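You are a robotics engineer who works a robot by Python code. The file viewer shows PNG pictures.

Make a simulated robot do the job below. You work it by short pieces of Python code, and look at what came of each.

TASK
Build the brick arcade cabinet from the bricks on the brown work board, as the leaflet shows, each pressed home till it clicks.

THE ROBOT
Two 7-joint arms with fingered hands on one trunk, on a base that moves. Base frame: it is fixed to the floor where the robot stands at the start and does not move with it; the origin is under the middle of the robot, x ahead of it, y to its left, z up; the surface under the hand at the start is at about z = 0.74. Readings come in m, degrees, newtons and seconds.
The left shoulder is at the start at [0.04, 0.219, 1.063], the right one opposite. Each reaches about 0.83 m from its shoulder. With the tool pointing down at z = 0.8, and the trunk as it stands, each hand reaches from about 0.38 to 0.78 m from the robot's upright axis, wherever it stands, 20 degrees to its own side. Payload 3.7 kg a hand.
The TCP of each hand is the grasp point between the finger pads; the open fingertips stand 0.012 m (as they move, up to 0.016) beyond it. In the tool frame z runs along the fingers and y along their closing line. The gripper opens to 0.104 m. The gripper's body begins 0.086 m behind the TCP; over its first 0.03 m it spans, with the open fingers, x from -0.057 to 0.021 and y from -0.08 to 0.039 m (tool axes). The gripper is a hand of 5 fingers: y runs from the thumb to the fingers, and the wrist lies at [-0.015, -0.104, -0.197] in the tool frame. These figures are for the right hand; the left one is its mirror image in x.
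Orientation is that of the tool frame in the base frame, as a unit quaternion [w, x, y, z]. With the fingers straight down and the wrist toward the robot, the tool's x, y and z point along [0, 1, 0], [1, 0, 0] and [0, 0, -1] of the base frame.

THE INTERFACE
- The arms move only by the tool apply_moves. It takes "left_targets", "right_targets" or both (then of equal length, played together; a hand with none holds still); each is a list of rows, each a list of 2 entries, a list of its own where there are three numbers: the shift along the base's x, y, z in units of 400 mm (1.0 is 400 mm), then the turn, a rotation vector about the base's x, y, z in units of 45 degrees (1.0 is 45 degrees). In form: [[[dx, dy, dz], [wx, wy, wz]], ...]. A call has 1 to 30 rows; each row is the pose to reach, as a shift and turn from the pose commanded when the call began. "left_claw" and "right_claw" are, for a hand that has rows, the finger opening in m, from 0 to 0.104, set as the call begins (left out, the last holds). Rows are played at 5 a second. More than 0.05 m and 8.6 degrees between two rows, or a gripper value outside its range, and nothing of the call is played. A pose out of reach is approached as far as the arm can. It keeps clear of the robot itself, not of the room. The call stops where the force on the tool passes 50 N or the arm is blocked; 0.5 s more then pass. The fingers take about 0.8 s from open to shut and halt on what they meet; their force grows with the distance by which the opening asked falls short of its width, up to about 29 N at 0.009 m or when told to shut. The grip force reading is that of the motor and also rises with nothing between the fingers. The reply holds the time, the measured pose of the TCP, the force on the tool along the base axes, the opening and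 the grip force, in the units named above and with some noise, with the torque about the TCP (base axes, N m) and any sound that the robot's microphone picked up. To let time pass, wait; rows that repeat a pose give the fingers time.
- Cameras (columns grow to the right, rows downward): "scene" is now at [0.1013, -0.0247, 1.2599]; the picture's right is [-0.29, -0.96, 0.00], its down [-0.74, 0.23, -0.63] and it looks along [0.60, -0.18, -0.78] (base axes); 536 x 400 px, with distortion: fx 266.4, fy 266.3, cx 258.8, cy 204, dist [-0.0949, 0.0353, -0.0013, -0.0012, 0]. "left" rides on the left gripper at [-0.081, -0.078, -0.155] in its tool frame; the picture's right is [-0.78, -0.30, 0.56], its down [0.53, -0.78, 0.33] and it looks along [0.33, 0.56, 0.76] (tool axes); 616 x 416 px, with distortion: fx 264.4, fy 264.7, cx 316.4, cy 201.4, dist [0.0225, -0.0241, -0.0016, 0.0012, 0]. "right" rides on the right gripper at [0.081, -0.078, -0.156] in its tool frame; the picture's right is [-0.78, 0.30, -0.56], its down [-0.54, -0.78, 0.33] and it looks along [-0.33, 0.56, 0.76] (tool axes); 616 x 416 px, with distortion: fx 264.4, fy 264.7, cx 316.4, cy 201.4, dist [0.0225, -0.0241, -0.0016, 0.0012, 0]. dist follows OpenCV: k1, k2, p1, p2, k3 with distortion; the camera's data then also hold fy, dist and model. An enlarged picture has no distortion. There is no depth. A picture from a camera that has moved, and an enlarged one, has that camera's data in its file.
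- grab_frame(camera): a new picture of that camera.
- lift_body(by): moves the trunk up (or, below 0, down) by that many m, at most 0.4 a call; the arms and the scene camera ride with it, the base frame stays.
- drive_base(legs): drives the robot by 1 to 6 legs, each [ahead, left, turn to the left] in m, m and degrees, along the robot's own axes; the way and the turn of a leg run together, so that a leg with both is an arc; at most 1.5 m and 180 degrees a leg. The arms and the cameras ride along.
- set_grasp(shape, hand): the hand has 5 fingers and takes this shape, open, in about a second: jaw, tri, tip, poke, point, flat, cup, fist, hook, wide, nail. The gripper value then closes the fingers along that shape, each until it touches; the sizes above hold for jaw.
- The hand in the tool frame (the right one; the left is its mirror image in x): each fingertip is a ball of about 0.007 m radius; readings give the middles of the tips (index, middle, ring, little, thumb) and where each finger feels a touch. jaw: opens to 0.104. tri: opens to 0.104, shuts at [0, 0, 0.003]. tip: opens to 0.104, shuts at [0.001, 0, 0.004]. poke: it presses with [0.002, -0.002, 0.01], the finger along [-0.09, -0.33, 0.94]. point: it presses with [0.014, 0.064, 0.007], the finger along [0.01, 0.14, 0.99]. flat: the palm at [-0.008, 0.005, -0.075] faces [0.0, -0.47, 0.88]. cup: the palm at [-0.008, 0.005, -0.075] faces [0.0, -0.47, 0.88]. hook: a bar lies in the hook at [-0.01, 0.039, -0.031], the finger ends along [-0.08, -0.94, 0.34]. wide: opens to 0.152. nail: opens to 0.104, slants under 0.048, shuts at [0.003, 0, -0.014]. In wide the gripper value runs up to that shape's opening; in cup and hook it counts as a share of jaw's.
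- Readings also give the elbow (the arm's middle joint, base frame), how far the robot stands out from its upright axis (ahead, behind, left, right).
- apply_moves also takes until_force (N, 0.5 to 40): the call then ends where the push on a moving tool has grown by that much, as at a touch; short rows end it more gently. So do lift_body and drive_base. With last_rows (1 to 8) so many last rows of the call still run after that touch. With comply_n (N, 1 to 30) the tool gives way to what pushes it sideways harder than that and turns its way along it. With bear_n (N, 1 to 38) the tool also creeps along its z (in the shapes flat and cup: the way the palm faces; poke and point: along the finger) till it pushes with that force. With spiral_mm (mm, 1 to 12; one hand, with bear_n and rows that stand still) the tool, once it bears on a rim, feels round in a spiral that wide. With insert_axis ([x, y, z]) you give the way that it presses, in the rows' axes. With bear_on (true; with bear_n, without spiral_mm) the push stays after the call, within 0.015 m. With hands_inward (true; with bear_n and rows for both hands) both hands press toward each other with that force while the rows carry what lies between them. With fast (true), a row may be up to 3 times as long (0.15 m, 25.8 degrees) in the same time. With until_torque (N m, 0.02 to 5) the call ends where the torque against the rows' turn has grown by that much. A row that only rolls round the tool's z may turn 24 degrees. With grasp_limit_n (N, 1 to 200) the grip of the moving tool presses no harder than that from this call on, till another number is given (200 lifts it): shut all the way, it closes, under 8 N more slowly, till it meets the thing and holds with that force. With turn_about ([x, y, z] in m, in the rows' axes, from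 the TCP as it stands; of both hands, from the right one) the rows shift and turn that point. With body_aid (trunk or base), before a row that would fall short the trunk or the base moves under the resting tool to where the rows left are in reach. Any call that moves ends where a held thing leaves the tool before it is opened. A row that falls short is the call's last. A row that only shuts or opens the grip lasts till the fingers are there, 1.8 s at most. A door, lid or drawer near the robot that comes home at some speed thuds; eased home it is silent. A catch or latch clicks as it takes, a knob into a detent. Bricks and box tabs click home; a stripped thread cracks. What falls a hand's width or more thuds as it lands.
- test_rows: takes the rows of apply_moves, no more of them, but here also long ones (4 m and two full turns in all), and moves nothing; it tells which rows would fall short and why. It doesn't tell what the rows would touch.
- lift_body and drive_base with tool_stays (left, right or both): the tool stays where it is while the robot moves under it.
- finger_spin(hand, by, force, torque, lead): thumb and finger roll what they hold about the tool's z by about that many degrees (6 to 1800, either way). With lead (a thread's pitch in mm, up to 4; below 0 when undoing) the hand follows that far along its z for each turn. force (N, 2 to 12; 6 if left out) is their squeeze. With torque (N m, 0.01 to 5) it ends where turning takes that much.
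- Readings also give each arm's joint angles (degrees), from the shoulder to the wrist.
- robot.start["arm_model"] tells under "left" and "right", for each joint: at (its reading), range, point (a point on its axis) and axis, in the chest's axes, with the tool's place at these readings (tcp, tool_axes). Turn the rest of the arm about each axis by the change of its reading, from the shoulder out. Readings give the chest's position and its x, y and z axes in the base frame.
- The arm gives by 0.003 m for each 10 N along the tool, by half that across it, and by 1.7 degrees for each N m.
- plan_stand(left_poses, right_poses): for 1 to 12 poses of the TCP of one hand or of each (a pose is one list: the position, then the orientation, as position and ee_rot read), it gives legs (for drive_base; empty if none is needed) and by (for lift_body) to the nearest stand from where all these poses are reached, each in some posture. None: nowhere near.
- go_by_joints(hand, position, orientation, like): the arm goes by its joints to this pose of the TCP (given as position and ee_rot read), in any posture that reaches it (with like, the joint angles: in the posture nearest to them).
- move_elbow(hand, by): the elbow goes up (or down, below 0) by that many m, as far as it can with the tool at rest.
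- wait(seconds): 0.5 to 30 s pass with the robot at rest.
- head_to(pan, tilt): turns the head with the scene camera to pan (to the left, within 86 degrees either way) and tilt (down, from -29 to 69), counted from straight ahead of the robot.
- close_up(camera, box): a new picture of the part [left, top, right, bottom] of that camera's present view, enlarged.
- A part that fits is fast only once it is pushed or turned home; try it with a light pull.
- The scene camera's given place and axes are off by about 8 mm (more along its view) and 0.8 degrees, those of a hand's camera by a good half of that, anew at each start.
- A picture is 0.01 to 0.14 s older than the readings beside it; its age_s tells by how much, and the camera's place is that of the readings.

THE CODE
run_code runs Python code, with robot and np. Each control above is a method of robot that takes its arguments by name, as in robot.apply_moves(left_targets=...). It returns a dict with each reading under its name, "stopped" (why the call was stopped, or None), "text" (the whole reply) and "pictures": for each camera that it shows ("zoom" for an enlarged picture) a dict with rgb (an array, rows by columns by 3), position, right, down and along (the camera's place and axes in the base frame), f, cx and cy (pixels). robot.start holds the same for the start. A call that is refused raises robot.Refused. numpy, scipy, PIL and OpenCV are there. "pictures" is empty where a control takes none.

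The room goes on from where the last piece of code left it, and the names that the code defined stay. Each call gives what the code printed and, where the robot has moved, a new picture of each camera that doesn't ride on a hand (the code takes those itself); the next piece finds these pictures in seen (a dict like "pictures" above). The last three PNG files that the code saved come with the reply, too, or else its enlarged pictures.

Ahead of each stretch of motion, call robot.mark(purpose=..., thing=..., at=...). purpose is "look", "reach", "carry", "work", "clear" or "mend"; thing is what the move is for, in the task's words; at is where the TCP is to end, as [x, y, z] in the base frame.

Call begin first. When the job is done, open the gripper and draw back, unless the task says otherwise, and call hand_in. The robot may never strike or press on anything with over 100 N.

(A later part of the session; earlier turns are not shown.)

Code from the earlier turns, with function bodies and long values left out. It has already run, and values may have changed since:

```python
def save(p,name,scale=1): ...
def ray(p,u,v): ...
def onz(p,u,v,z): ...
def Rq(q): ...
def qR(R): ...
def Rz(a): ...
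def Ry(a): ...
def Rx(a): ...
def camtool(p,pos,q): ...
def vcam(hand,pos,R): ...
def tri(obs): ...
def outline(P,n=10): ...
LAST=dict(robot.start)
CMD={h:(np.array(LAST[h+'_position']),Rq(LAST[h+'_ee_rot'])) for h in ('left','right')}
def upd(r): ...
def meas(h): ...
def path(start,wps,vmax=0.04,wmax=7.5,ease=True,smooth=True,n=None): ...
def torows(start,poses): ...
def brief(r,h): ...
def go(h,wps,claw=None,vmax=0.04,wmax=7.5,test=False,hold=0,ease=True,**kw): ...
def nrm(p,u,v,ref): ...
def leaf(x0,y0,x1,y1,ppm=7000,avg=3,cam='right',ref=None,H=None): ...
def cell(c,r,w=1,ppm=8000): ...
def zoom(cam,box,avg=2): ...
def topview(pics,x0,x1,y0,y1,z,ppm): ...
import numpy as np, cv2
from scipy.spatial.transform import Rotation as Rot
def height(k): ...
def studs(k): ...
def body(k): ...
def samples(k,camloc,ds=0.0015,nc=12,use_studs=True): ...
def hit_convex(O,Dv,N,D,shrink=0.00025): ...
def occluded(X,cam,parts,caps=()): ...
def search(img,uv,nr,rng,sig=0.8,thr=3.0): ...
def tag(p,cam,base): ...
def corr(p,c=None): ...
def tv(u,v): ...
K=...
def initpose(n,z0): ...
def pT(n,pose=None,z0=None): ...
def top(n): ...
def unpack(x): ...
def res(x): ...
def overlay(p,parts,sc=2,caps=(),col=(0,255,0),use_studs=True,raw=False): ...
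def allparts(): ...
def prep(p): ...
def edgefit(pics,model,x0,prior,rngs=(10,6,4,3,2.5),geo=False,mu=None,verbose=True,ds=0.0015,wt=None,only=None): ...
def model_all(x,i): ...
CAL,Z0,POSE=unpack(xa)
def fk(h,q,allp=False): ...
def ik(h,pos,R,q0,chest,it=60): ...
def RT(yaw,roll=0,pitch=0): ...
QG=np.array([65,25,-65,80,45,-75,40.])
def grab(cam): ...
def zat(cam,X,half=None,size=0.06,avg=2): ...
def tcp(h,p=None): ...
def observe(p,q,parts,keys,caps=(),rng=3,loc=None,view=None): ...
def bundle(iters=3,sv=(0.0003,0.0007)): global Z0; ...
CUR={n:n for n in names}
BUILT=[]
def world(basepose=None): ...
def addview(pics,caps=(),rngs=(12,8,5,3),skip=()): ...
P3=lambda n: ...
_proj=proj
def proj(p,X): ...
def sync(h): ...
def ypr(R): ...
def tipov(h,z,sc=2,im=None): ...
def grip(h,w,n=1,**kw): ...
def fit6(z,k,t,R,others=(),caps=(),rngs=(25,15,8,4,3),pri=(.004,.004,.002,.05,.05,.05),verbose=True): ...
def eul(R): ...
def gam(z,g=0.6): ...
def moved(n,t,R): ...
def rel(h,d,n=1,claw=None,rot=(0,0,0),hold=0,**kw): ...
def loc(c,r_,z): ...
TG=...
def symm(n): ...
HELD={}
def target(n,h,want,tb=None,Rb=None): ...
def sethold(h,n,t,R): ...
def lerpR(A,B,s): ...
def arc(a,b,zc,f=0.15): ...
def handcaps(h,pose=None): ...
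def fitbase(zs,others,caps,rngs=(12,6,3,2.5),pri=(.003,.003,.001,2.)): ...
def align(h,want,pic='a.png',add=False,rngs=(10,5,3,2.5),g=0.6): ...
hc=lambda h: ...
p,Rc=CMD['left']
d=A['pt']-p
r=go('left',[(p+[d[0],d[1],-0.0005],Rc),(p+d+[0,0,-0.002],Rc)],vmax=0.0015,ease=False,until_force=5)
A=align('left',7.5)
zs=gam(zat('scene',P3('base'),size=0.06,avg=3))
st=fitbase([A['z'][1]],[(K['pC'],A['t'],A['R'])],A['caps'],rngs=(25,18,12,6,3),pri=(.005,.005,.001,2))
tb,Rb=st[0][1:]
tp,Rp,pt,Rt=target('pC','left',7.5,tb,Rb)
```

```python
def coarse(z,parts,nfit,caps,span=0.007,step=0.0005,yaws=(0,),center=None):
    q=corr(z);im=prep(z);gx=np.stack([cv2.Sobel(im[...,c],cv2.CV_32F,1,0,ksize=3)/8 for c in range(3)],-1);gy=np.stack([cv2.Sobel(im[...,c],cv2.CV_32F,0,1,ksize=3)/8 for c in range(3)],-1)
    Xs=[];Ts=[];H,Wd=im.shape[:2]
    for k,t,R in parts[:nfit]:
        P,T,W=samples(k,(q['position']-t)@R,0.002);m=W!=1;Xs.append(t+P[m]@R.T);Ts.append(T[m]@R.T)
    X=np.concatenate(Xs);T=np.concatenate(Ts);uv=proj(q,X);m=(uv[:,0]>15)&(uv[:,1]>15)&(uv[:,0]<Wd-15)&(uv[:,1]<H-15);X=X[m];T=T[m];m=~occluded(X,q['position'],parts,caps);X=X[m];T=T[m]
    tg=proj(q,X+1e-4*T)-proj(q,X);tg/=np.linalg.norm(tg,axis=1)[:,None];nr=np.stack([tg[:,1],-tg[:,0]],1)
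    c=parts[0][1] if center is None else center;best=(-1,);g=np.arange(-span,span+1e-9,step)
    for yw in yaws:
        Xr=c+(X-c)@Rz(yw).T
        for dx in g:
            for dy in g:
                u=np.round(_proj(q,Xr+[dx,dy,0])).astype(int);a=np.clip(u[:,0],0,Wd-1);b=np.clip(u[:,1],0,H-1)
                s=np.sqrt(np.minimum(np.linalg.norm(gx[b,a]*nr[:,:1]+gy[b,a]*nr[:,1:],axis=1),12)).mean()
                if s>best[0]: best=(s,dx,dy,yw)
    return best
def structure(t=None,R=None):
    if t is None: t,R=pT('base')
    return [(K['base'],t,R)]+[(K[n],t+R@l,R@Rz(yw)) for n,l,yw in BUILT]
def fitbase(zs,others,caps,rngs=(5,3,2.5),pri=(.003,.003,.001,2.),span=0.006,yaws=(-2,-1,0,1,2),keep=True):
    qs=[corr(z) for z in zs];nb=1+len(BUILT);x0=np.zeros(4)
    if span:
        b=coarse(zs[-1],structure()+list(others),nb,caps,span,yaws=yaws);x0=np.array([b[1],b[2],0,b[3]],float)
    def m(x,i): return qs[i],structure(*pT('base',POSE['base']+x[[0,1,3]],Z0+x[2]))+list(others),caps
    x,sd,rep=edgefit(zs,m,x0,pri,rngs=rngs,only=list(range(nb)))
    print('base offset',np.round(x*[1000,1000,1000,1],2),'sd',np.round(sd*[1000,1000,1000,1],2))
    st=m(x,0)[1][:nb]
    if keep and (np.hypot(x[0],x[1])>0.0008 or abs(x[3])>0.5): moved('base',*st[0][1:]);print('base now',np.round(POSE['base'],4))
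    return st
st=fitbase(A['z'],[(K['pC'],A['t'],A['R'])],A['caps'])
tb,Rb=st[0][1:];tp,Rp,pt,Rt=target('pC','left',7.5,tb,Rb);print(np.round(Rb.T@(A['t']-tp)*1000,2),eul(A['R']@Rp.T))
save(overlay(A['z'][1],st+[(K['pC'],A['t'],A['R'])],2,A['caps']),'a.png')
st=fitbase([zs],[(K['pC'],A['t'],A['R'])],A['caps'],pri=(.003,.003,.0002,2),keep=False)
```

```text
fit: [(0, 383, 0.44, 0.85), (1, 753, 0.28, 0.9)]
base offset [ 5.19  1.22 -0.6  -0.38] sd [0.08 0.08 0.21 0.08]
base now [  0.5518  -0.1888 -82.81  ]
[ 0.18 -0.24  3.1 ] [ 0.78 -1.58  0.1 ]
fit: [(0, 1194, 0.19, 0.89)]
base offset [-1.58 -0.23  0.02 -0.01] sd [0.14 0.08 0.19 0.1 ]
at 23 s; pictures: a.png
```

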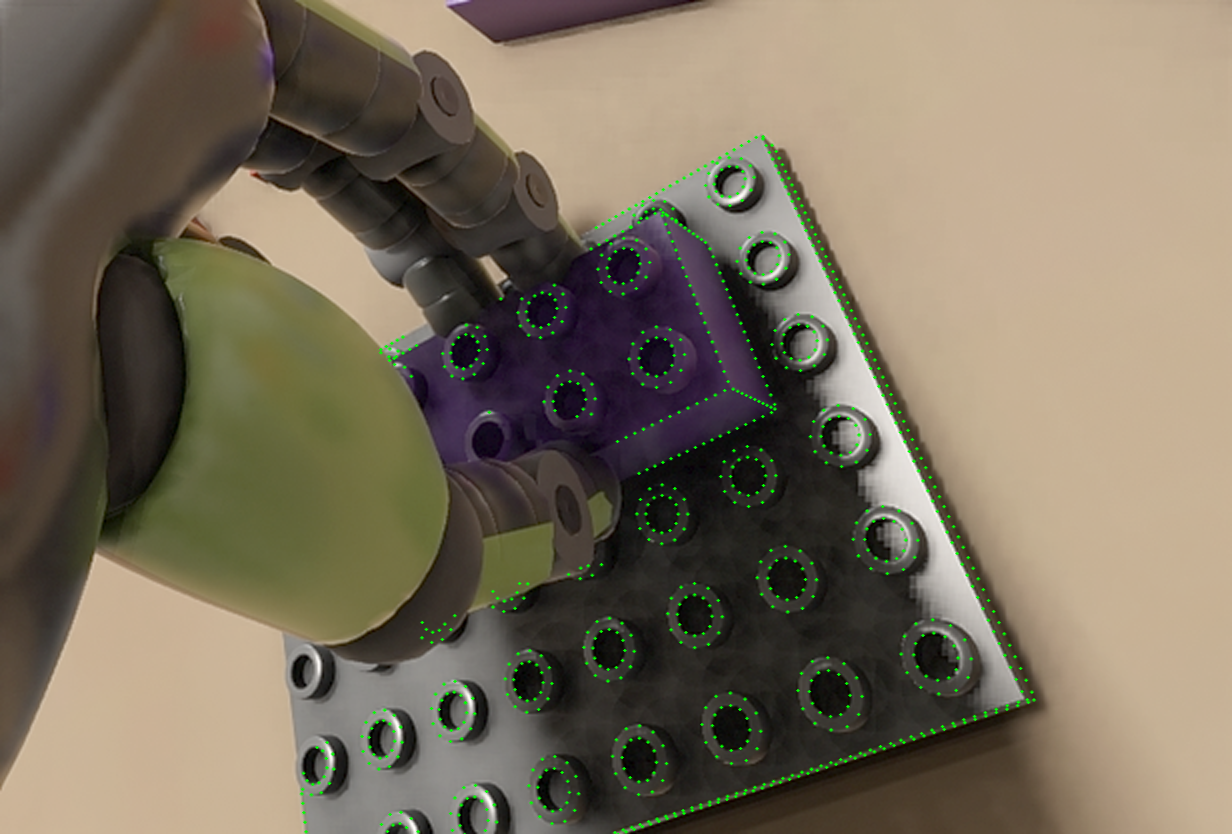

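```python
def show(r,h):
    print([l for l in r['text'].split('\n') if not l.startswith(('right' if h=='left' else 'left','trunk','robot x','stands','chest','head',h+'_joint',h+'_elbow',h+'_ee',h+' joints',h+'_position',h+'_force',h+'_wrist',h+'_grip',h+'_shape','clock'))])
def bear(h,f,n=6,**kw):
    r=upd(robot.apply_moves(**{h+'_targets':[[[0,0,0],[0,0,0]]]*n},bear_n=f,**kw));brief(r,h);show(r,h);return r
r=bear('left',15,6)
A=align('left',7.5)
```

```text
t=24.3 stop=None left pos=[ 0.572  -0.2025  0.7711] rpy=[-0.1 -2.6 10.1] F=[2.9, 1.2, 8.1] T=[-0.01, 0.12, -0.05] w=0.0152 gf=9.7 {'left_touch': [[-0.01, 0.0113, 0.0052], [0.009, 0.0122, 0.0074], None, None, [0.0013, -0.0201, 0.003]]}
['left_mean force: [3.26, 1.58, 10.93]', 'left_fingertips: [[-0.0096, 0.0119, 0.0047], [0.009, 0.014, 0.0039], [0.0254, -0.0032, -0.0658], [0.0373, -0.0038, -0.0699], [0.0019, -0.0223, 0.0028]]', 'left_touch: [[-0.01, 0.0113, 0.0052], [0.009, 0.0122, 0.0074], -, -, [0.0013, -0.0201, 0.003]]']
fit: [(0, 219, 0.88, 0.32)]
in hand pC [-0.2 -5.  18.4] [  0.24  -1.45 -91.73]
fit: [(0, 365, 0.5, 0.83), (1, 708, 0.26, 0.91)]
base offset [-0.11  0.98 -0.55 -0.53] sd [0.09 0.08 0.21 0.08]
base now [  0.5517  -0.1879 -83.34  ]
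part off seat (plate axes, mm) [-0.19  0.52 -3.45] turn [-1.17 -2.97  1.54] sd [0.63 0.59 1.18] [0.98 1.2  0.52]
at 24 s; pictures: scene, a.png
```

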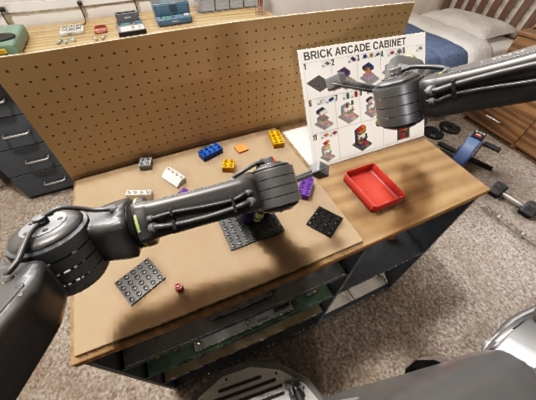

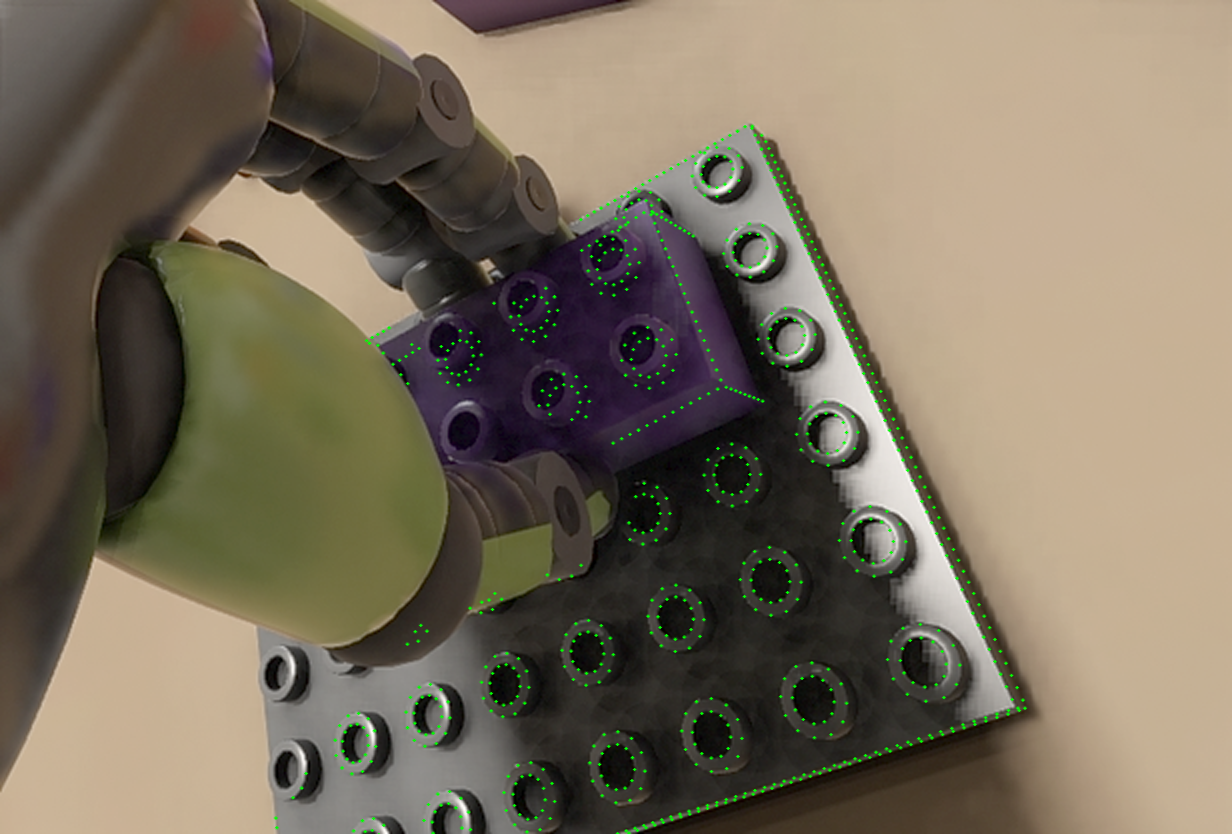

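```python
def seatfit(zs,n,tb,Rb,caps,others=(),dzs=(0,0.002,0.004),pri=(.001,.001,.003,.03,.03,.02)):
    l,yw=TG[n];tp=tb+Rb@l;Rp=Rb@Rz(yw);best=None;st=[s for s,nn in zip(structure(tb,Rb),['base']+[b[0] for b in BUILT]) if nn!=n]
    for dz in dzs:
        qs=[corr(a) for a in zs];k=K[n]
        def pose(x): return tp+x[:3],Rot.from_rotvec(x[3:]).as_matrix()@Rp
        m=lambda x,i:(qs[i],[(k,)+pose(x)]+st+list(others),caps)
        x,sd,rep=edgefit(zs,m,[0,0,dz,0,0,0],pri,rngs=(8,4,3,2.5),only=[0],verbose=False,mu=np.zeros(6))
        sc=np.mean(np.concatenate([r_['ok']&(np.abs(r_['e'])<0.8) for r_ in rep]))
        if best is None or sc>best[0]: best=(sc,x,sd)+pose(x)
    sc,x,sd,t,R=best;print(n,'off seat mm',np.round(Rb.T@x[:3]*1000,2),'turn',np.round(np.degrees(Rb.T@x[3:]),2),'score',round(sc,2),'sd z',round(sd[2]*1000,2))
    return t,R
t,R=seatfit(A['z'],'pC',A['tb'],A['Rb'],A['caps']);sethold('left','pC',t,R)
save(overlay(A['z'][0],structure(A['tb'],A['Rb'])+[(K['pC'],t,R)],2,A['caps']),'a.png')
grab('scene');zs=gam(zat('scene',P3('base'),size=0.05,avg=3));save(zs,'b.png',2)
```

```text
pC off seat mm [0.13 0.01 2.37] turn [-0.19  0.89  0.05] score 0.87 sd z 0.51
in hand pC [-0.5 -5.3 12.6] [ -2.78   0.88 -93.25]
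at 24 s; pictures: a.png, b.png
```

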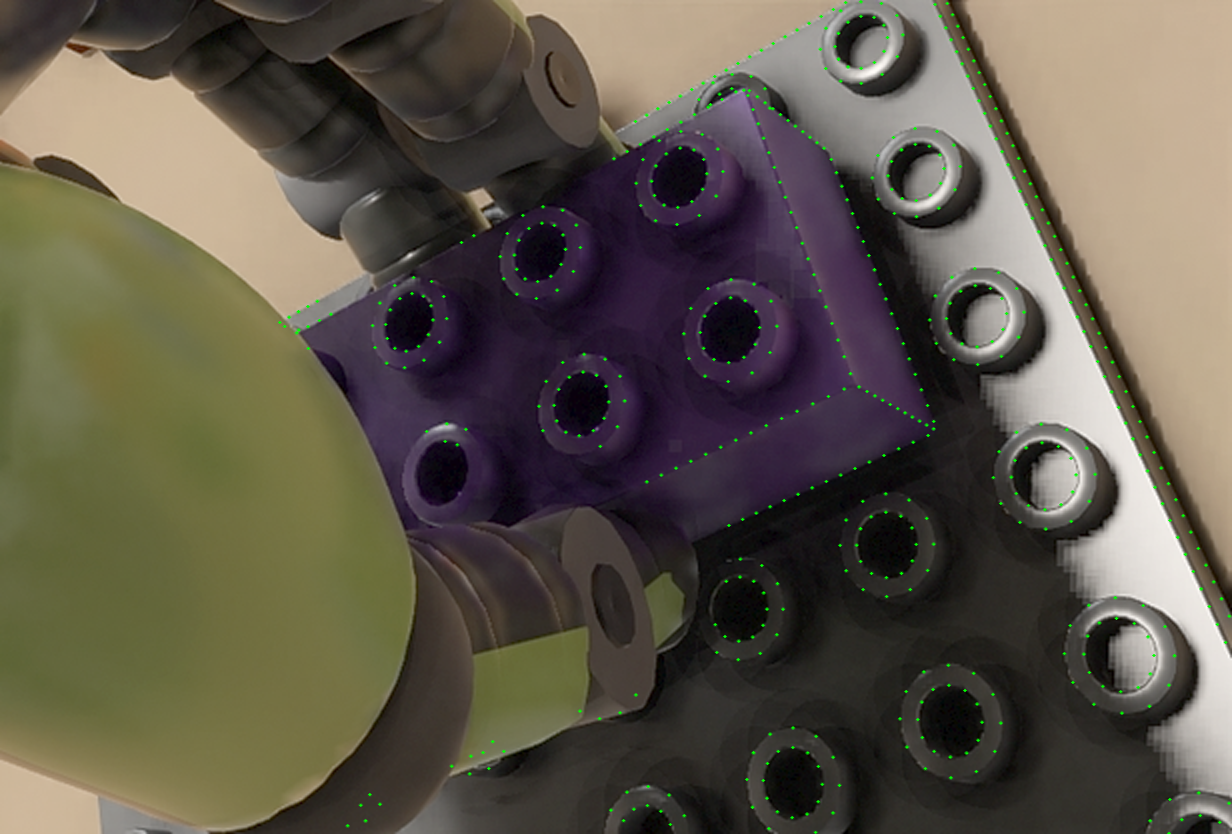

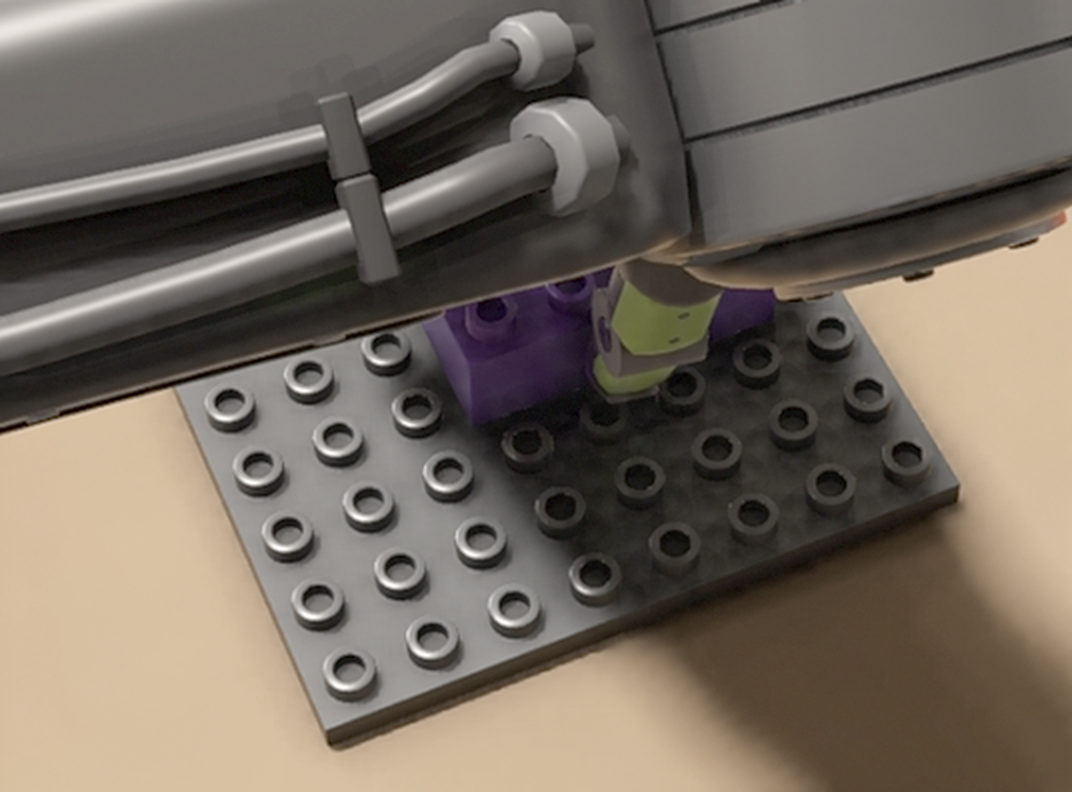

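```python
tp=A['tb']+A['Rb']@TG['pC'][0];p,Rc=CMD['left']
Rv=RT(POSE['base'][2]+90)
top_=tp+[0,0,0.0192+0.0024+0.0044+0.011+0.004]-Rv[:,1]*0.001
robot.mark(purpose='work',thing='purple 2x4 brick',at=list(tp+[0,0,0.03]))
r=go('left',[(p+[0,0,0.002],Rc),(p+[0,0,0.008],Rc),(top_,Rv)],claw=0.046,vmax=0.008)
sync('left');print(CMD['left'][0]-top_)
z=gam(zat('left',tp+[0,0,0.01],size=0.06,avg=2));caps=handcaps('left')
st=fitbase([z],[(K['pC'],t,R)],caps);t,R=seatfit([z],'pC',*st[0][1:],caps)
save(overlay(z,st+[(K['pC'],t,R)],2,caps),'a.png')
```

```text
t=25.8 stop=None left pos=[ 0.5667 -0.2032  0.7909] rpy=[ 0.6 -0.1  6.8] F=[0.5, 0.4, -0.4] T=[0.0, 0.01, 0.01] w=0.0462 gf=0.0 {}
[-2.01907056e-03  3.24784909e-05 -4.63871817e-03]
fit: [(0, 588, 0.31, 0.94)]
base offset [-1.6  -0.21 -0.36  1.06] sd [0.13 0.1  0.3  0.11]
base now [  0.5501  -0.1881 -82.28  ]
pC off seat mm [0.11 0.09 2.19] turn [-0.52  0.83 -0.04] score 0.94 sd z 0.58
at 26 s; pictures: scene, a.png
```

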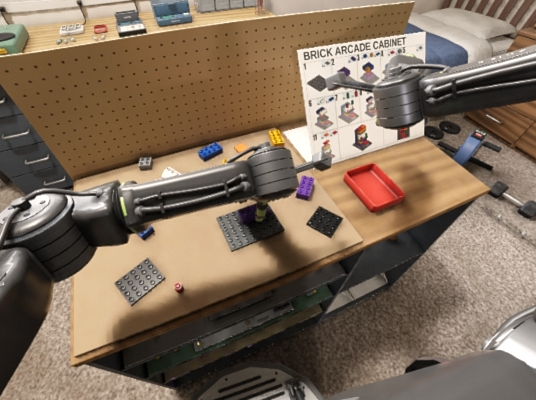

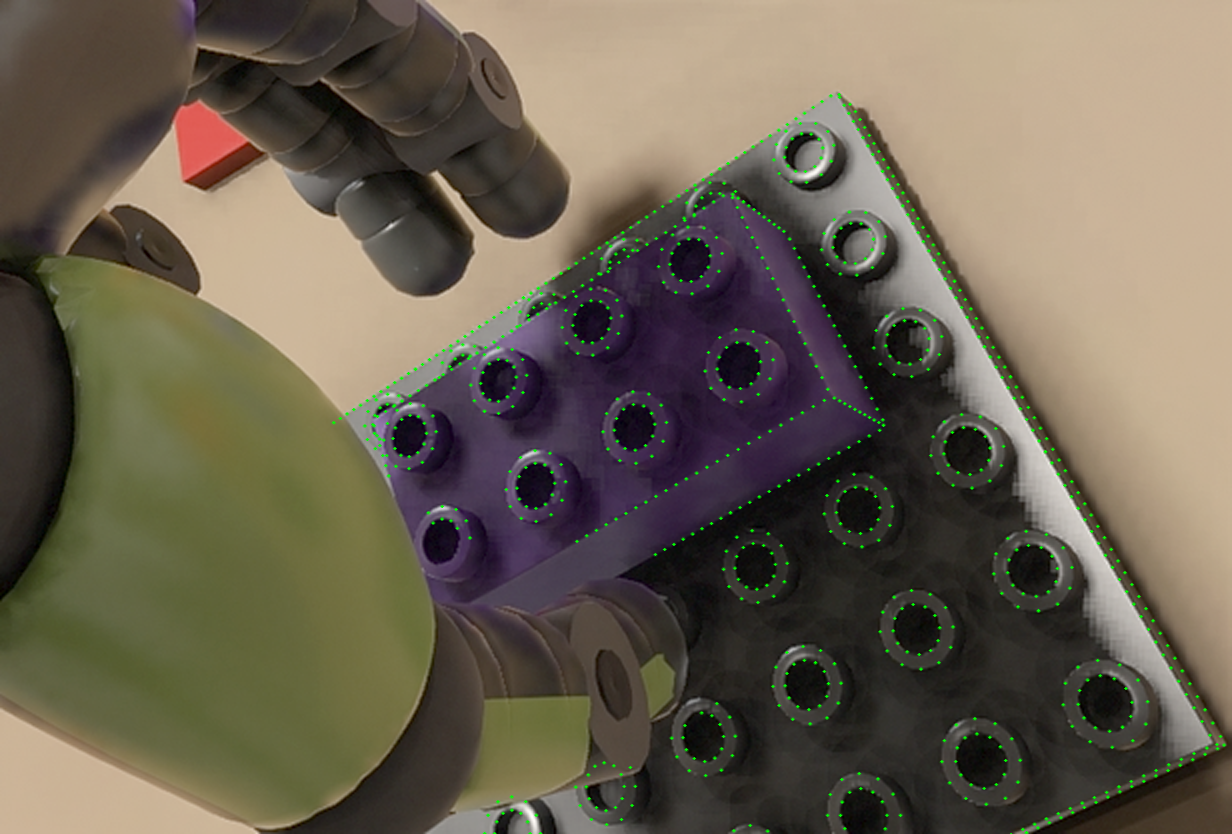

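```python
tb,Rb=st[0][1:];tp=tb+Rb@TG['pC'][0];Rv=RT(eul(Rb)[2]+90)
top_=tp+[0,0,0.0192+0.0024+0.0044+0.011+0.003]-Rv[:,1]*0.002
r=go('left',[(top_,Rv)],claw=0.004,ease=False,hold=1);print(r['left_fingertips'])
r=bear('left',25,10)
sync('left');print(CMD['left'][0]-tp)
z=gam(zat('left',tp+[0,0,0.01],size=0.06,avg=2));caps=handcaps('left')
st=fitbase([z],[(K['pC'],t,R)],caps);t,R=seatfit([z],'pC',*st[0][1:],caps)
save(overlay(z,st+[(K['pC'],t,R)],2,caps),'a.png')
```

```text
t=26.6 stop=None left pos=[ 0.5664 -0.2046  0.7957] rpy=[0.1 0.2 7.4] F=[0.2, -1.1, 0.8] T=[-0.02, 0.03, -0.03] w=0.0268 gf=0.1 {}
[[-0.0092, 0.0198, 0.0041], [0.0075, 0.0194, 0.0033], [0.0255, -0.0068, -0.0554], [0.0365, -0.0093, -0.062], [0.0009, -0.0223, 0.0031]]
t=29.1 stop=None left pos=[ 0.5671 -0.2024  0.7838] rpy=[-0.4 -0.8  8. ] F=[-1.4, 4.7, 24.8] T=[-0.01, -0.05, -0.01] w=0.0046 gf=2.7 {'left_touch': [[-0.007, 0.0037, 0.0046], [0.0051, 0.0034, 0.0051], None, None, [-0.0001, -0.0002, 0.0031]], 'heard': 'click'}
['left_mean force: [-0.54, 3.67, 18.07]', 'left_fingertips: [[-0.0077, 0.0025, 0.0024], [0.0091, 0.0009, -0.0006], [0.0245, -0.0066, -0.0602], [0.0363, -0.0067, -0.0647], [-0.0006, 0.0007, -0.0002]]', 'left_touch: [[-0.007, 0.0037, 0.0046], [0.0051, 0.0034, 0.0051], -, -, [-0.0001, -0.0002, 0.0031]]', 'heard: click']
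[-0.00073578 -0.00079092  0.02840114]
fit: [(0, 706, 0.31, 0.93)]
base offset [ 1.22 -5.54 -0.58  0.84] sd [0.1  0.09 0.26 0.1 ]
base now [  0.5513  -0.1936 -81.44  ]
pC off seat mm [ 0.03  0.15 -0.18] turn [ 0.05 -0.11  0.1 ] score 0.85 sd z 0.83
at 29 s; pictures: scene, a.png
```

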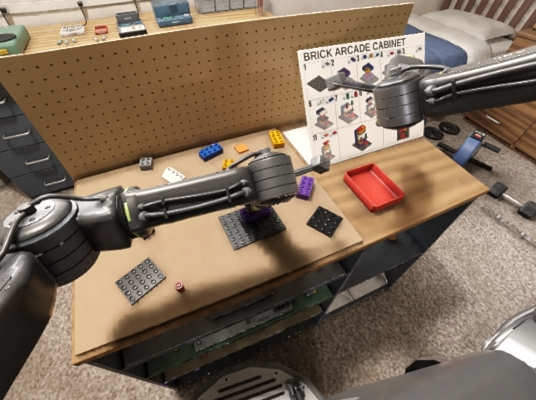

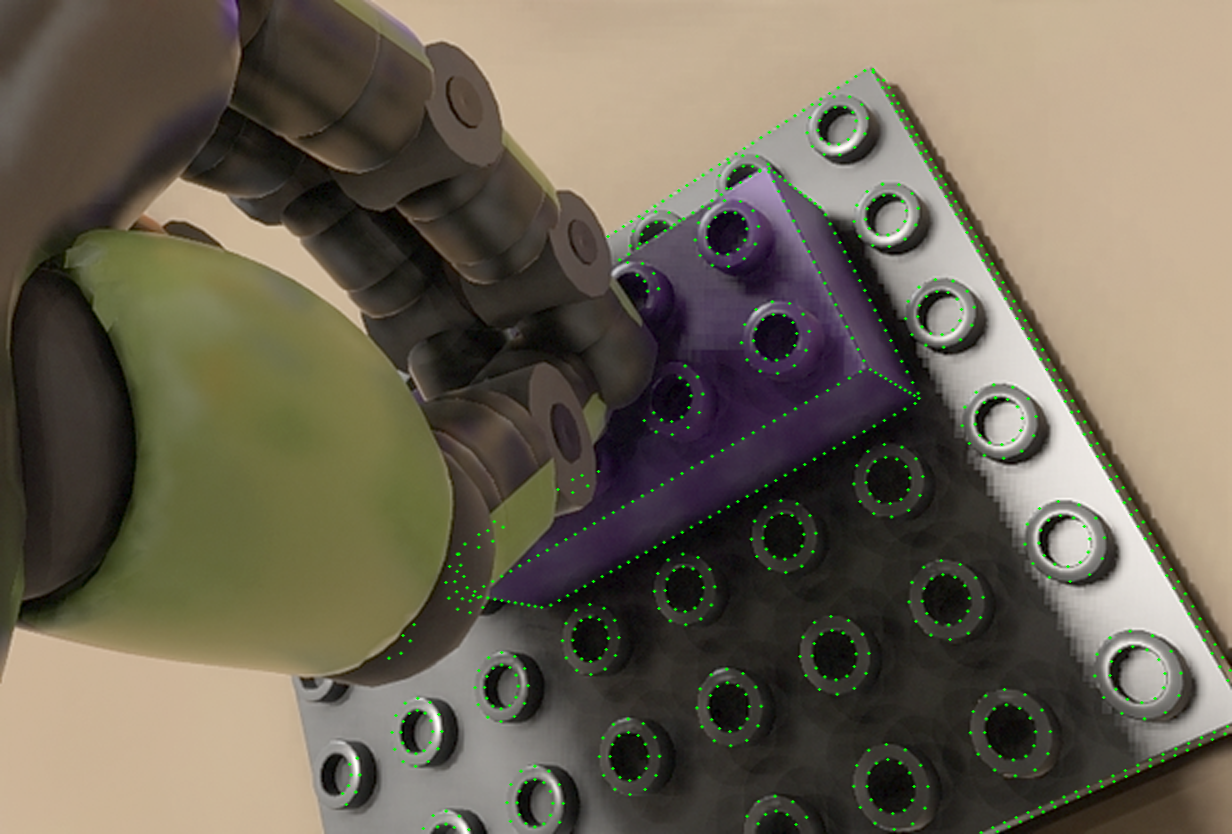

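```python
def done(n,h):
    BUILT.append((n,)+TG[n]);HELD.pop(h,None)
done('pC','left')
ch=np.array(LAST['chest position']);q0=np.array(LAST['right_joint angles'])
x,y,yw=POSE['pB'];print(POSE['pB'])
for pos,yaw in (((x,y,0.82),yw+180),((0.60,-0.2,0.90),20)):
    q1,ep,er,mg,el=ik('right',pos,RT(yaw),QG,ch);print(np.round(q1),ep)
    for s_ in np.linspace(0,1,11):
        P,Rt,pp,_=fk('right',q0+(q1-q0)*s_,True);print(round(s_,1),np.round(P+ch,3),'wrist',np.round(pp[5]+ch,2),'elb',np.round(pp[3]+ch,2),'z',np.round(Rt[:,2],2))
```

```text
[ 6.59503393e-01 -6.83948634e-02 -1.42831103e+02]
[ 72.  22. -72.  87.  57. -66.  25.] 2.2247786310271853e-16
0.0 [ 0.625 -0.526  0.975] wrist [ 0.47 -0.39  1.07] elb [ 0.26 -0.54  1.21] z [ 0.44 -0.44 -0.79]
0.1 [ 0.583 -0.608  0.962] wrist [ 0.46 -0.46  1.07] elb [ 0.21 -0.57  1.18] z [ 0.31 -0.45 -0.84]
0.2 [ 0.544 -0.653  0.921] wrist [ 0.44 -0.51  1.06] elb [ 0.18 -0.59  1.14] z [ 0.2  -0.38 -0.91]
0.3 [ 0.523 -0.659  0.861] wrist [ 0.44 -0.53  1.02] elb [ 0.16 -0.6   1.09] z [ 0.11 -0.24 -0.97]
0.4 [ 0.526 -0.627  0.799] wrist [ 0.45 -0.54  0.99] elb [ 0.16 -0.6   1.03] z [ 0.04 -0.07 -1.  ]
0.5 [ 0.549 -0.562  0.75 ] wrist [ 0.47 -0.51  0.95] elb [ 0.19 -0.59  0.98] z [-0.01  0.08 -1.  ]
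0.6 [ 0.585 -0.473  0.723] wrist [ 0.5  -0.47  0.93] elb [ 0.23 -0.57  0.94] z [-0.07  0.19 -0.98]
0.7 [ 0.621 -0.37   0.723] wrist [ 0.54 -0.4   0.93] elb [ 0.28 -0.53  0.92] z [-0.11  0.23 -0.97]
0.8 [ 0.649 -0.263  0.744] wrist [ 0.57 -0.32  0.95] elb [ 0.33 -0.49  0.92] z [-0.13  0.2  -0.97]
0.9 [ 0.662 -0.16   0.779] wrist [ 0.59 -0.23  0.98] elb [ 0.39 -0.44  0.94] z [-0.1   0.12 -0.99]
1.0 [ 0.66  -0.068  0.82 ] wrist [ 0.59 -0.14  1.02] elb [ 0.43 -0.39  0.97] z [ 0. -0. -1.]
[ 80.  45. -70. 113.  62. -78.  45.] 1.5202354861220294e-16
0.0 [ 0.625 -0.526  0.975] wrist [ 0.47 -0.39  1.07] elb [ 0.26 -0.54  1.21] z [ 0.44 -0.44 -0.79]
0.1 [ 0.584 -0.59   0.974] wrist [ 0.45 -0.44  1.08] elb [ 0.22 -0.57  1.2 ] z [ 0.33 -0.46 -0.83]
0.2 [ 0.547 -0.625  0.951] wrist [ 0.44 -0.48  1.08] elb [ 0.18 -0.59  1.17] z [ 0.24 -0.4  -0.88]
0.3 [ 0.525 -0.63   0.914] wrist [ 0.43 -0.5   1.06] elb [ 0.16 -0.6   1.13] z [ 0.18 -0.29 -0.94]
0.4 [ 0.521 -0.607  0.875] wrist [ 0.43 -0.5   1.05] elb [ 0.15 -0.6   1.08] z [ 0.13 -0.15 -0.98]
0.5 [ 0.533 -0.56   0.843] wrist [ 0.44 -0.49  1.03] elb [ 0.17 -0.6   1.04] z [ 0.09 -0.01 -1.  ]
0.6 [ 0.555 -0.495  0.827] wrist [ 0.46 -0.46  1.02] elb [ 0.2  -0.6   1.01] z [ 0.04  0.1  -0.99]
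0.7 [ 0.578 -0.419  0.828] wrist [ 0.48 -0.42  1.03] elb [ 0.24 -0.58  0.99] z [ 0.    0.16 -0.99]
0.8 [ 0.596 -0.34   0.845] wrist [ 0.5  -0.37  1.04] elb [ 0.28 -0.56  0.98] z [-0.03  0.17 -0.99]
0.9 [ 0.603 -0.265  0.871] wrist [ 0.51 -0.31  1.07] elb [ 0.33 -0.53  1.  ] z [-0.04  0.11 -0.99]
1.0 [ 0.6 -0.2  0.9] wrist [ 0.51 -0.25  1.1 ] elb [ 0.37 -0.5   1.03] z [ 0. -0. -1.]
at 29 s; pictures: none, as the robot has not moved
```

```python
p,Rc=CMD['left'];wait_l=np.array([0.57,0.15,0.87])
robot.mark(purpose='clear',thing='purple 2x4 brick',at=list(wait_l))
r=go('left',[(p+[0,0,0.02],Rc),(p+[0,0.02,0.06],Rc),(wait_l,RT(-35))])
x,y,yw=POSE['pB']
robot.mark(purpose='reach',thing='purple 2x4 brick',at=[x,y,0.765])
r=upd(robot.set_grasp(shape='tri',hand='right'))
pos=[0.62,-0.17,0.92];q1=ik('right',pos,RT(28),QG,ch)[0]
r=upd(robot.go_by_joints(hand='right',position=pos,orientation=qR(RT(28)),like=[float(a) for a in q1]));brief(r,'right');print(r['right_joint angles'],r['right_elbow'])
rf=sync('right');save(overlay(rf,world()[0],2,handcaps('right'),use_studs=False),'a.png')
```

```text
t=30.2 stop=stopped in row 3 (left hand): the held thing left the tool; the commanded pose is now the measured one left pos=[ 0.5649 -0.196   0.8107] rpy=[ 0.1 -0.1  7.7] F=[0.0, -0.2, 0.7] T=[0.02, 0.0, 0.0] w=0.0041 gf=0.0 {}
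Traceback (most recent call last):
  File "code43", line 9, in <module>
    r=upd(robot.go_by_joints(hand='right',position=pos,orientation=qR(RT(28)),like=[float(a) for a in q1]));brief(r,'right');print(r['right_joint angles'],r['right_elbow'])
          ~~~~~~~~~~~~~~~~~~^^^^^^^^^^^^^^^^^^^^^^^^^^^^^^^^^^^^^^^^^^^^^^^^^^^^^^^^^^^^^^^^^^^^^^^^^^^^^^
Refused: it found no way there; nothing moved
at 31 s; pictures: scene
```

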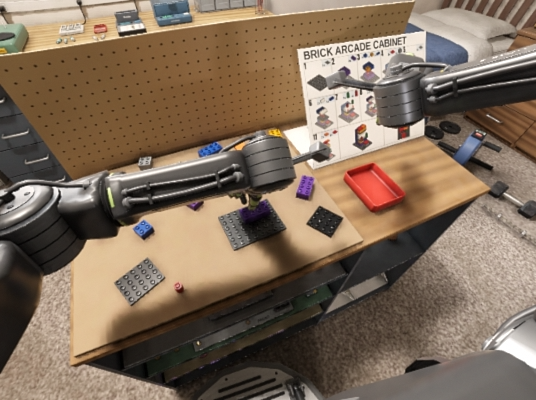

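```python
sync('left');p,Rc=CMD['left']
robot.mark(purpose='clear',thing='purple 2x4 brick',at=list(wait_l))
r=go('left',[(p+[0,0.03,0.04],Rc),(wait_l,RT(-35))],claw=0.048);assert r['stopped'] is None
robot.mark(purpose='reach',thing='purple 2x4 brick',at=[x,y,0.765])
r=upd(robot.go_by_joints(hand='right',position=pos,orientation=qR(RT(28)),like=[float(a) for a in q1]));brief(r,'right');print(r['right_joint angles'],r['right_elbow'])
rf=sync('right');save(overlay(rf,world()[0],2,handcaps('right'),use_studs=False),'a.png')
```

```text
t=33.8 stop=None left pos=[0.57   0.1491 0.8707] rpy=[ -0.4  -0.3 -34.8] F=[-0.8, -0.6, -0.7] T=[0.0, -0.03, 0.0] w=0.047 gf=0.1 {}
t=38.7 stop=None right pos=[ 0.6205 -0.1694  0.9192] rpy=[ 0.1  0.1 27.9] F=[-0.8, 0.4, -0.1] T=[0.0, -0.01, 0.04] w=0.1022 gf=0.0 {}
[83.2, 40.5, -70.6, 106.1, 67.3, -75.8, 36.6] [0.3945, -0.4796, 1.0404]
at 39 s; pictures: scene, a.png
```

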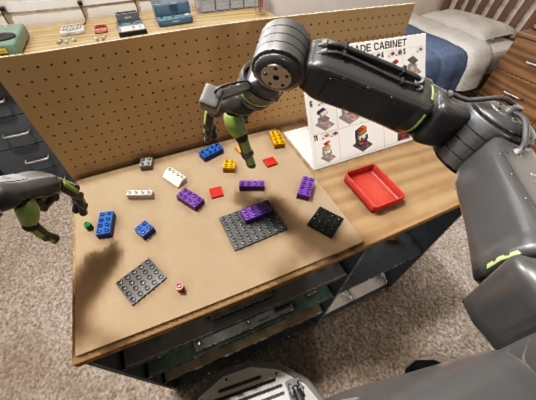

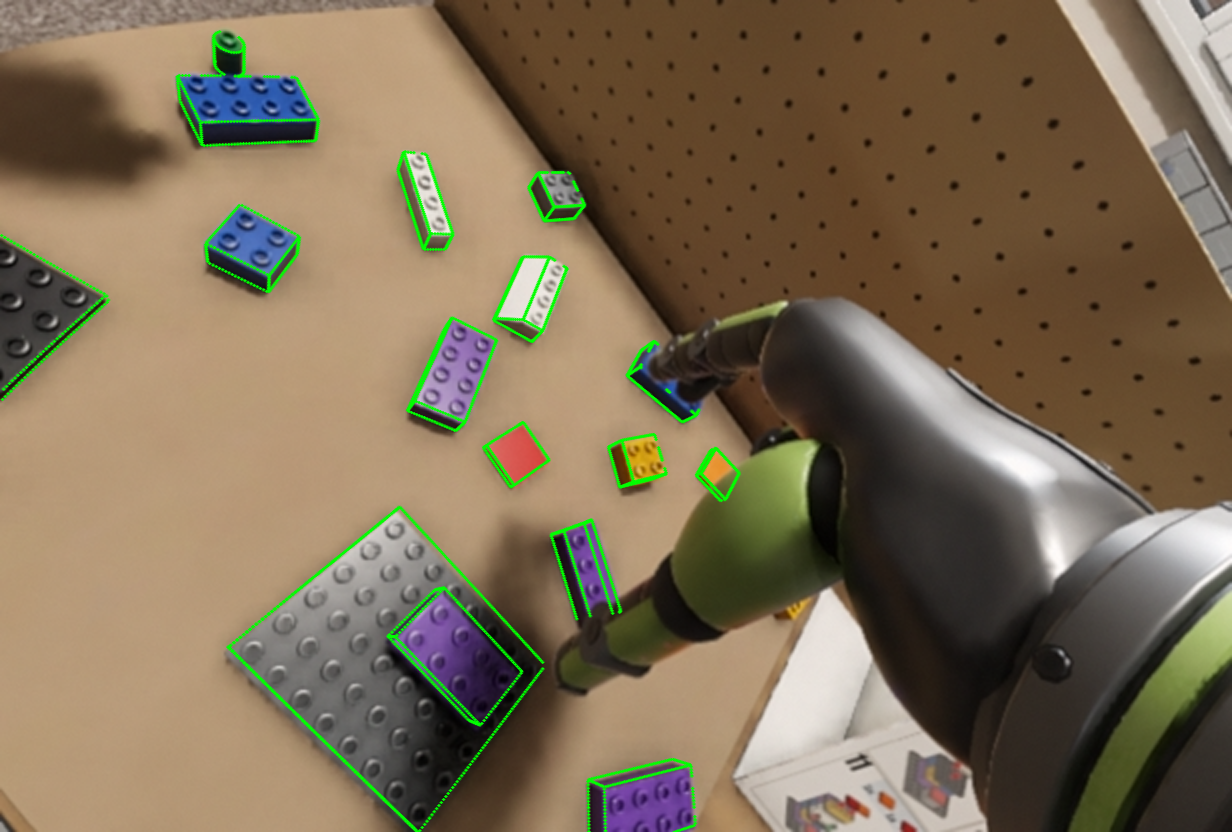

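```python
grab('scene');zs=gam(zat('scene',P3('base'),size=0.06,avg=3))
st=fitbase([zs],[],handcaps('right'),pri=(.003,.003,.0002,2),keep=False);moved('base',*st[0][1:])
addview([zs]+[zat('scene',P3(n),size=0.07) for n in('pB','b2')],handcaps('right'),rngs=(4,3))
addview([gam(zat('right',P3(n),size=sz)) for n,sz in(('base',0.065),('pB',0.05),('b2',0.04),('y2',0.04),('ps',0.04),('pA',0.04),('w1',0.05),('bA',0.05))],handcaps('right'))
sync('left');addview([gam(zat('left',P3(n),size=sz)) for n,sz in(('b2',0.04),('bA',0.05),('pB',0.05),('w1',0.05),('p45',0.06))],handcaps('left'))
bundle()
def hover(h,n,yaw,claw,dz=0.045,via=None,off=(0,0),R=None,thing=None,**kw):
    x,y,_=POSE[n];R=RT(yaw) if R is None else R;tgt=np.array([x,y,Z0+0.015+dz])+R[:,0]*off[0]+R[:,1]*off[1]
    robot.mark(purpose='reach',thing=thing or NAME[n],at=[float(tgt[0]),float(tgt[1]),float(Z0+0.015)])
    r=go(h,(via or [])+[(tgt,R)],claw=claw,**kw);assert r['stopped'] is None
    sync(h);print('err',np.round((CMD[h][0]-tgt)*1000,1),r[h+'_fingertips']);return r
NAME=dict(pA='purple 2x4 brick',pB='purple 2x4 brick',pC='purple 2x4 brick',bA='blue 2x4 brick',bB='blue 2x4 brick',y4='yellow 2x4 brick',b2='blue 2x2 brick',y2='yellow 2x2 brick',g2='grey 2x2 brick',w1='white 1x4 brick',ws='white slope brick',ps='purple slope brick',p45='black 4x5 plate',p44='black 4x4 plate',rT1='red tile',rT2='red tile',oT='orange tile',rR='red round brick',gR='green round brick')
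def look(h,n,pic='a.png',size=0.05,span=0.004):
    """the lying part as the hand camera sees it from here"""
    z=gam(zat(h,P3(n),size=size,avg=3));caps=handcaps(h);q=corr(z);k=K[n]
    oth=[pp for pp,kk in zip(*world()) if kk!=CUR[n]]
    b=coarse(z,[(k,)+pT(n)]+oth,1,caps,span,yaws=(0,) if k[0]=='round' else (-2,0,2))
    m=lambda x,i:(q,[(k,)+pT(n,POSE[n]+x[[0,1,3]],Z0+x[2])]+oth,caps)
    x,sd,rep=edgefit([z],m,[b[1],b[2],0,b[3]],(.003,.003,.0007,3 if k[0]!='round' else 0.01),rngs=(5,3,2.5),only=[0])
    print(n,'seen off',np.round(x*[1000,1000,1000,1],2));k,t,R=m(x,0)[1][0]
    if pic: save(tipov(h,z,im=overlay(z,m(x,0)[1],2,caps)),pic)
    return t,R
hover('right','pB',POSE['pB'][2]+180,0.076)
t,R=look('right','pB',size=0.06)
```

```text
fit: [(0, 1697, 0.19, 0.97)]
base offset [-1.2   0.14  0.07  0.19] sd [0.14 0.07 0.19 0.08]
fit: [(0, 1860, 0.19, 0.97), (1, 1305, 0.17, 0.89), (2, 691, 0.2, 0.91)]
view offset [ 0.2 -0.   0.3 -0.2 -0.4  0.1]
fit: [(0, 1381, 0.45, 0.85), (1, 591, 0.52, 0.84), (2, 243, 0.21, 0.92), (3, 444, 0.32, 0.77), (4, 346, 0.7, 0.53), (5, 293, 0.45, 0.97), (6, 288, 0.39, 0.89), (7, 467, 0.3, 0.91)]
view offset [-0.9 -2.7  1.  -1.6  1.  -2.4]
fit: [(0, 244, 0.27, 0.96), (1, 396, 0.35, 0.93), (2, 533, 0.27, 0.95), (3, 416, 0.24, 0.92), (4, 709, 0.41, 0.79)]
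view offset [-0.7 -0.6 -1.1 -0.8  0.8 -0.6]
med [0.47, 0.25, 0.36, 0.53, 0.29, 0.37, 0.24, 0.24, 0.28, 0.27, 0.23, 0.48] Z0 0.7513 +- 0.001
  scene [ 5.2 -5.2 12.4  4.3 10.1  8.1] sd [0.6 0.7 0.8 0.6 0.7 0.7]
  left [-4.2 -1.1  0.3  1.4 -1.3 -4.7] sd [0.8 0.4 0.7 0.6 0.6 0.7]
  right [ -1.8  -0.5  -8.6  -2.7  -5.5 -14.5] sd [0.6 0.7 0.7 0.9 0.9 0.8]
t=40.4 stop=None right pos=[ 0.6599 -0.0664  0.8121] rpy=[-0.2  0.1 37.4] F=[0.2, 0.4, 0.8] T=[0.01, 0.03, 0.0] w=0.0756 gf=0.0 {}
err [-0.1  2.5  0.1] [[0.0086, 0.0448, 0.0041], [-0.0096, 0.0458, 0.0036], [-0.0253, -0.0074, -0.0555], [-0.0369, -0.0078, -0.0608], [-0.0006, -0.0458, 0.0028]]
fit: [(0, 370, 0.32, 0.96)]
pB seen off [-0.24  0.44 -0.43  0.08]
at 40 s; pictures: scene, a.png
```

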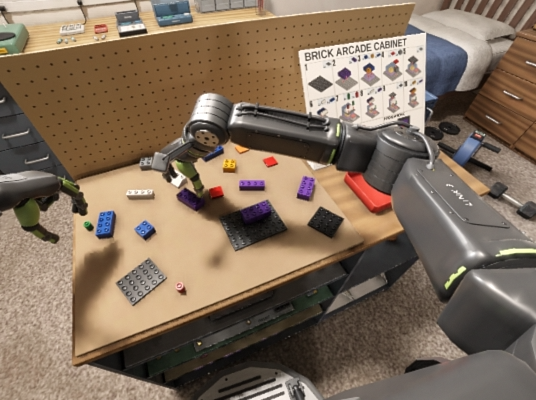

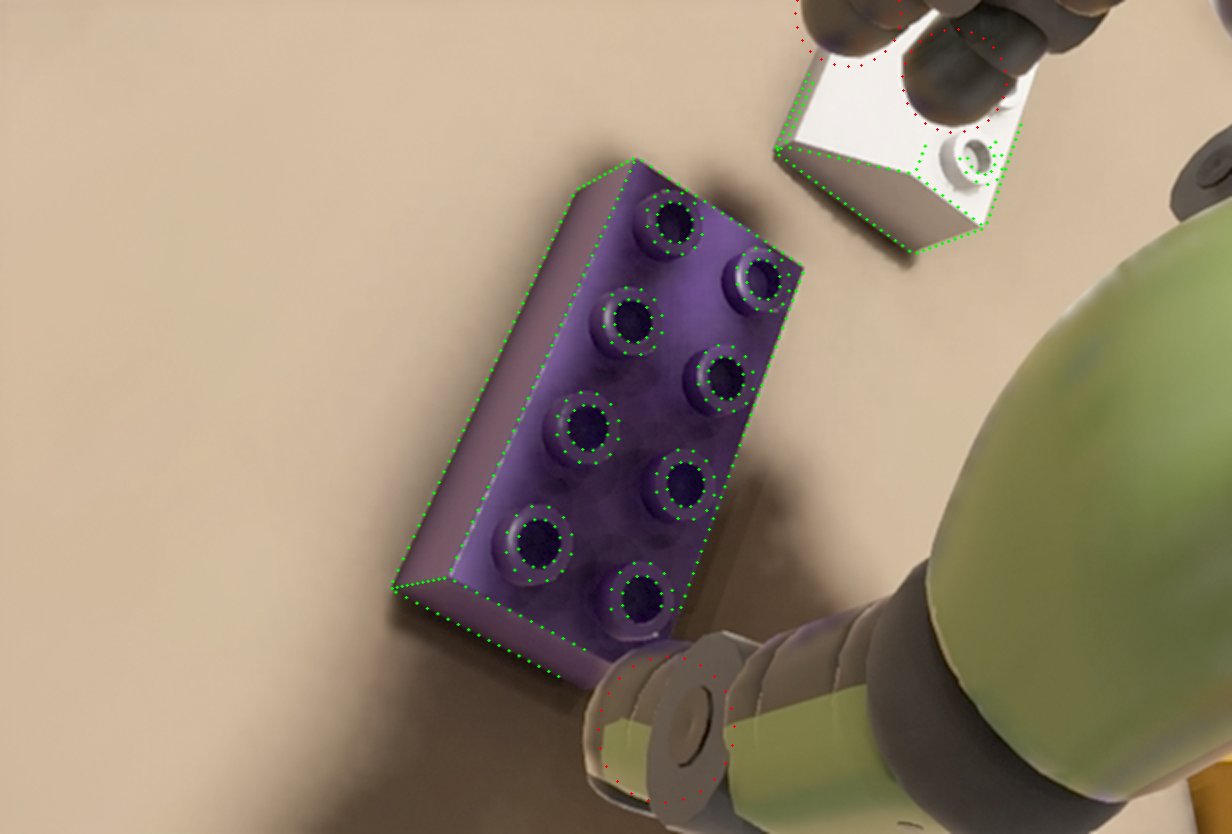

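```python
def pick(h,n,t,R,yaw,claw,lim,tipz=0.0115,off=(0,0),Rt=None,tz=0.0036):
    Rt=RT(yaw) if Rt is None else Rt;tgt=np.array([t[0],t[1],t[2]+tipz])-Rt[:,2]*tz+Rt[:,0]*off[0]+Rt[:,1]*off[1];p,Rc=CMD[h]
    r=go(h,[(np.r_[tgt[:2],tgt[2]+0.6*(p[2]-tgt[2])],Rt),(tgt,Rt)],vmax=0.02);assert r['stopped'] is None
    sync(h);print('err',np.round((CMD[h][0]-tgt)*1000,1))
    r=grip(h,claw,grasp_limit_n=lim);show(r,h)
    sync(h);print('err',np.round((CMD[h][0]-tgt)*1000,1))
    return inhand(h,n,t,R)
def inhand(h,n,t,R,pic='a.png',span=0.005):
    k=K[n];z=gam(zat(h,t+[0,0,0.008],size=0.05,avg=2));caps=handcaps(h)
    b=coarse(z,[(k,t,R)],1,caps,span,yaws=(0,) if k[0]=='round' else (-6,-3,0,3,6))
    t,R,sd=fit6(z,k,t+[b[1],b[2],0],Rz(b[3])@R,caps=caps,rngs=(8,5,3,2.5),pri=(.003,.003,.002,.05,.05,.05 if k[0]!='round' else 1e-4));sethold(h,n,t,R)
    if pic: save(tipov(h,z,im=overlay(z,[(k,t,R)],2,caps)),pic)
    return t,R
t,R=pick('right','pB',t,R,eul(R)[2]+180,0.056,8)
```

```text
t=41.5 stop=None right pos=[ 0.6584 -0.0704  0.7684] rpy=[-0.1  0.1 37.3] F=[0.1, 0.7, 0.6] T=[-0.01, 0.01, -0.02] w=0.0756 gf=0.1 {}
err [ 0.  -3.1  0.6]
t=43.0 stop=None right pos=[ 0.6596 -0.071   0.7691] rpy=[-0.1 -0.1 37.3] F=[1.9, 0.8, 4.9] T=[0.02, -0.06, 0.02] w=0.0549 gf=2.6 {}
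['right_mean force: [0.09, 0.09, 1.17]', 'right_fingertips: [[0.0076, 0.0351, 0.004], [-0.008, 0.0354, 0.0044], [-0.0249, -0.0071, -0.0603], [-0.036, -0.0084, -0.0663], [-0.0008, -0.035, 0.003]]']
err [ 0.1 -2.1  3.9]
fit: [(0, 296, 0.22, 0.9)]
in hand pB [ 0.8  0.8 17.2] [7.0000e-02 1.5000e-01 1.7975e+02]
at 43 s; pictures: scene, a.png
```

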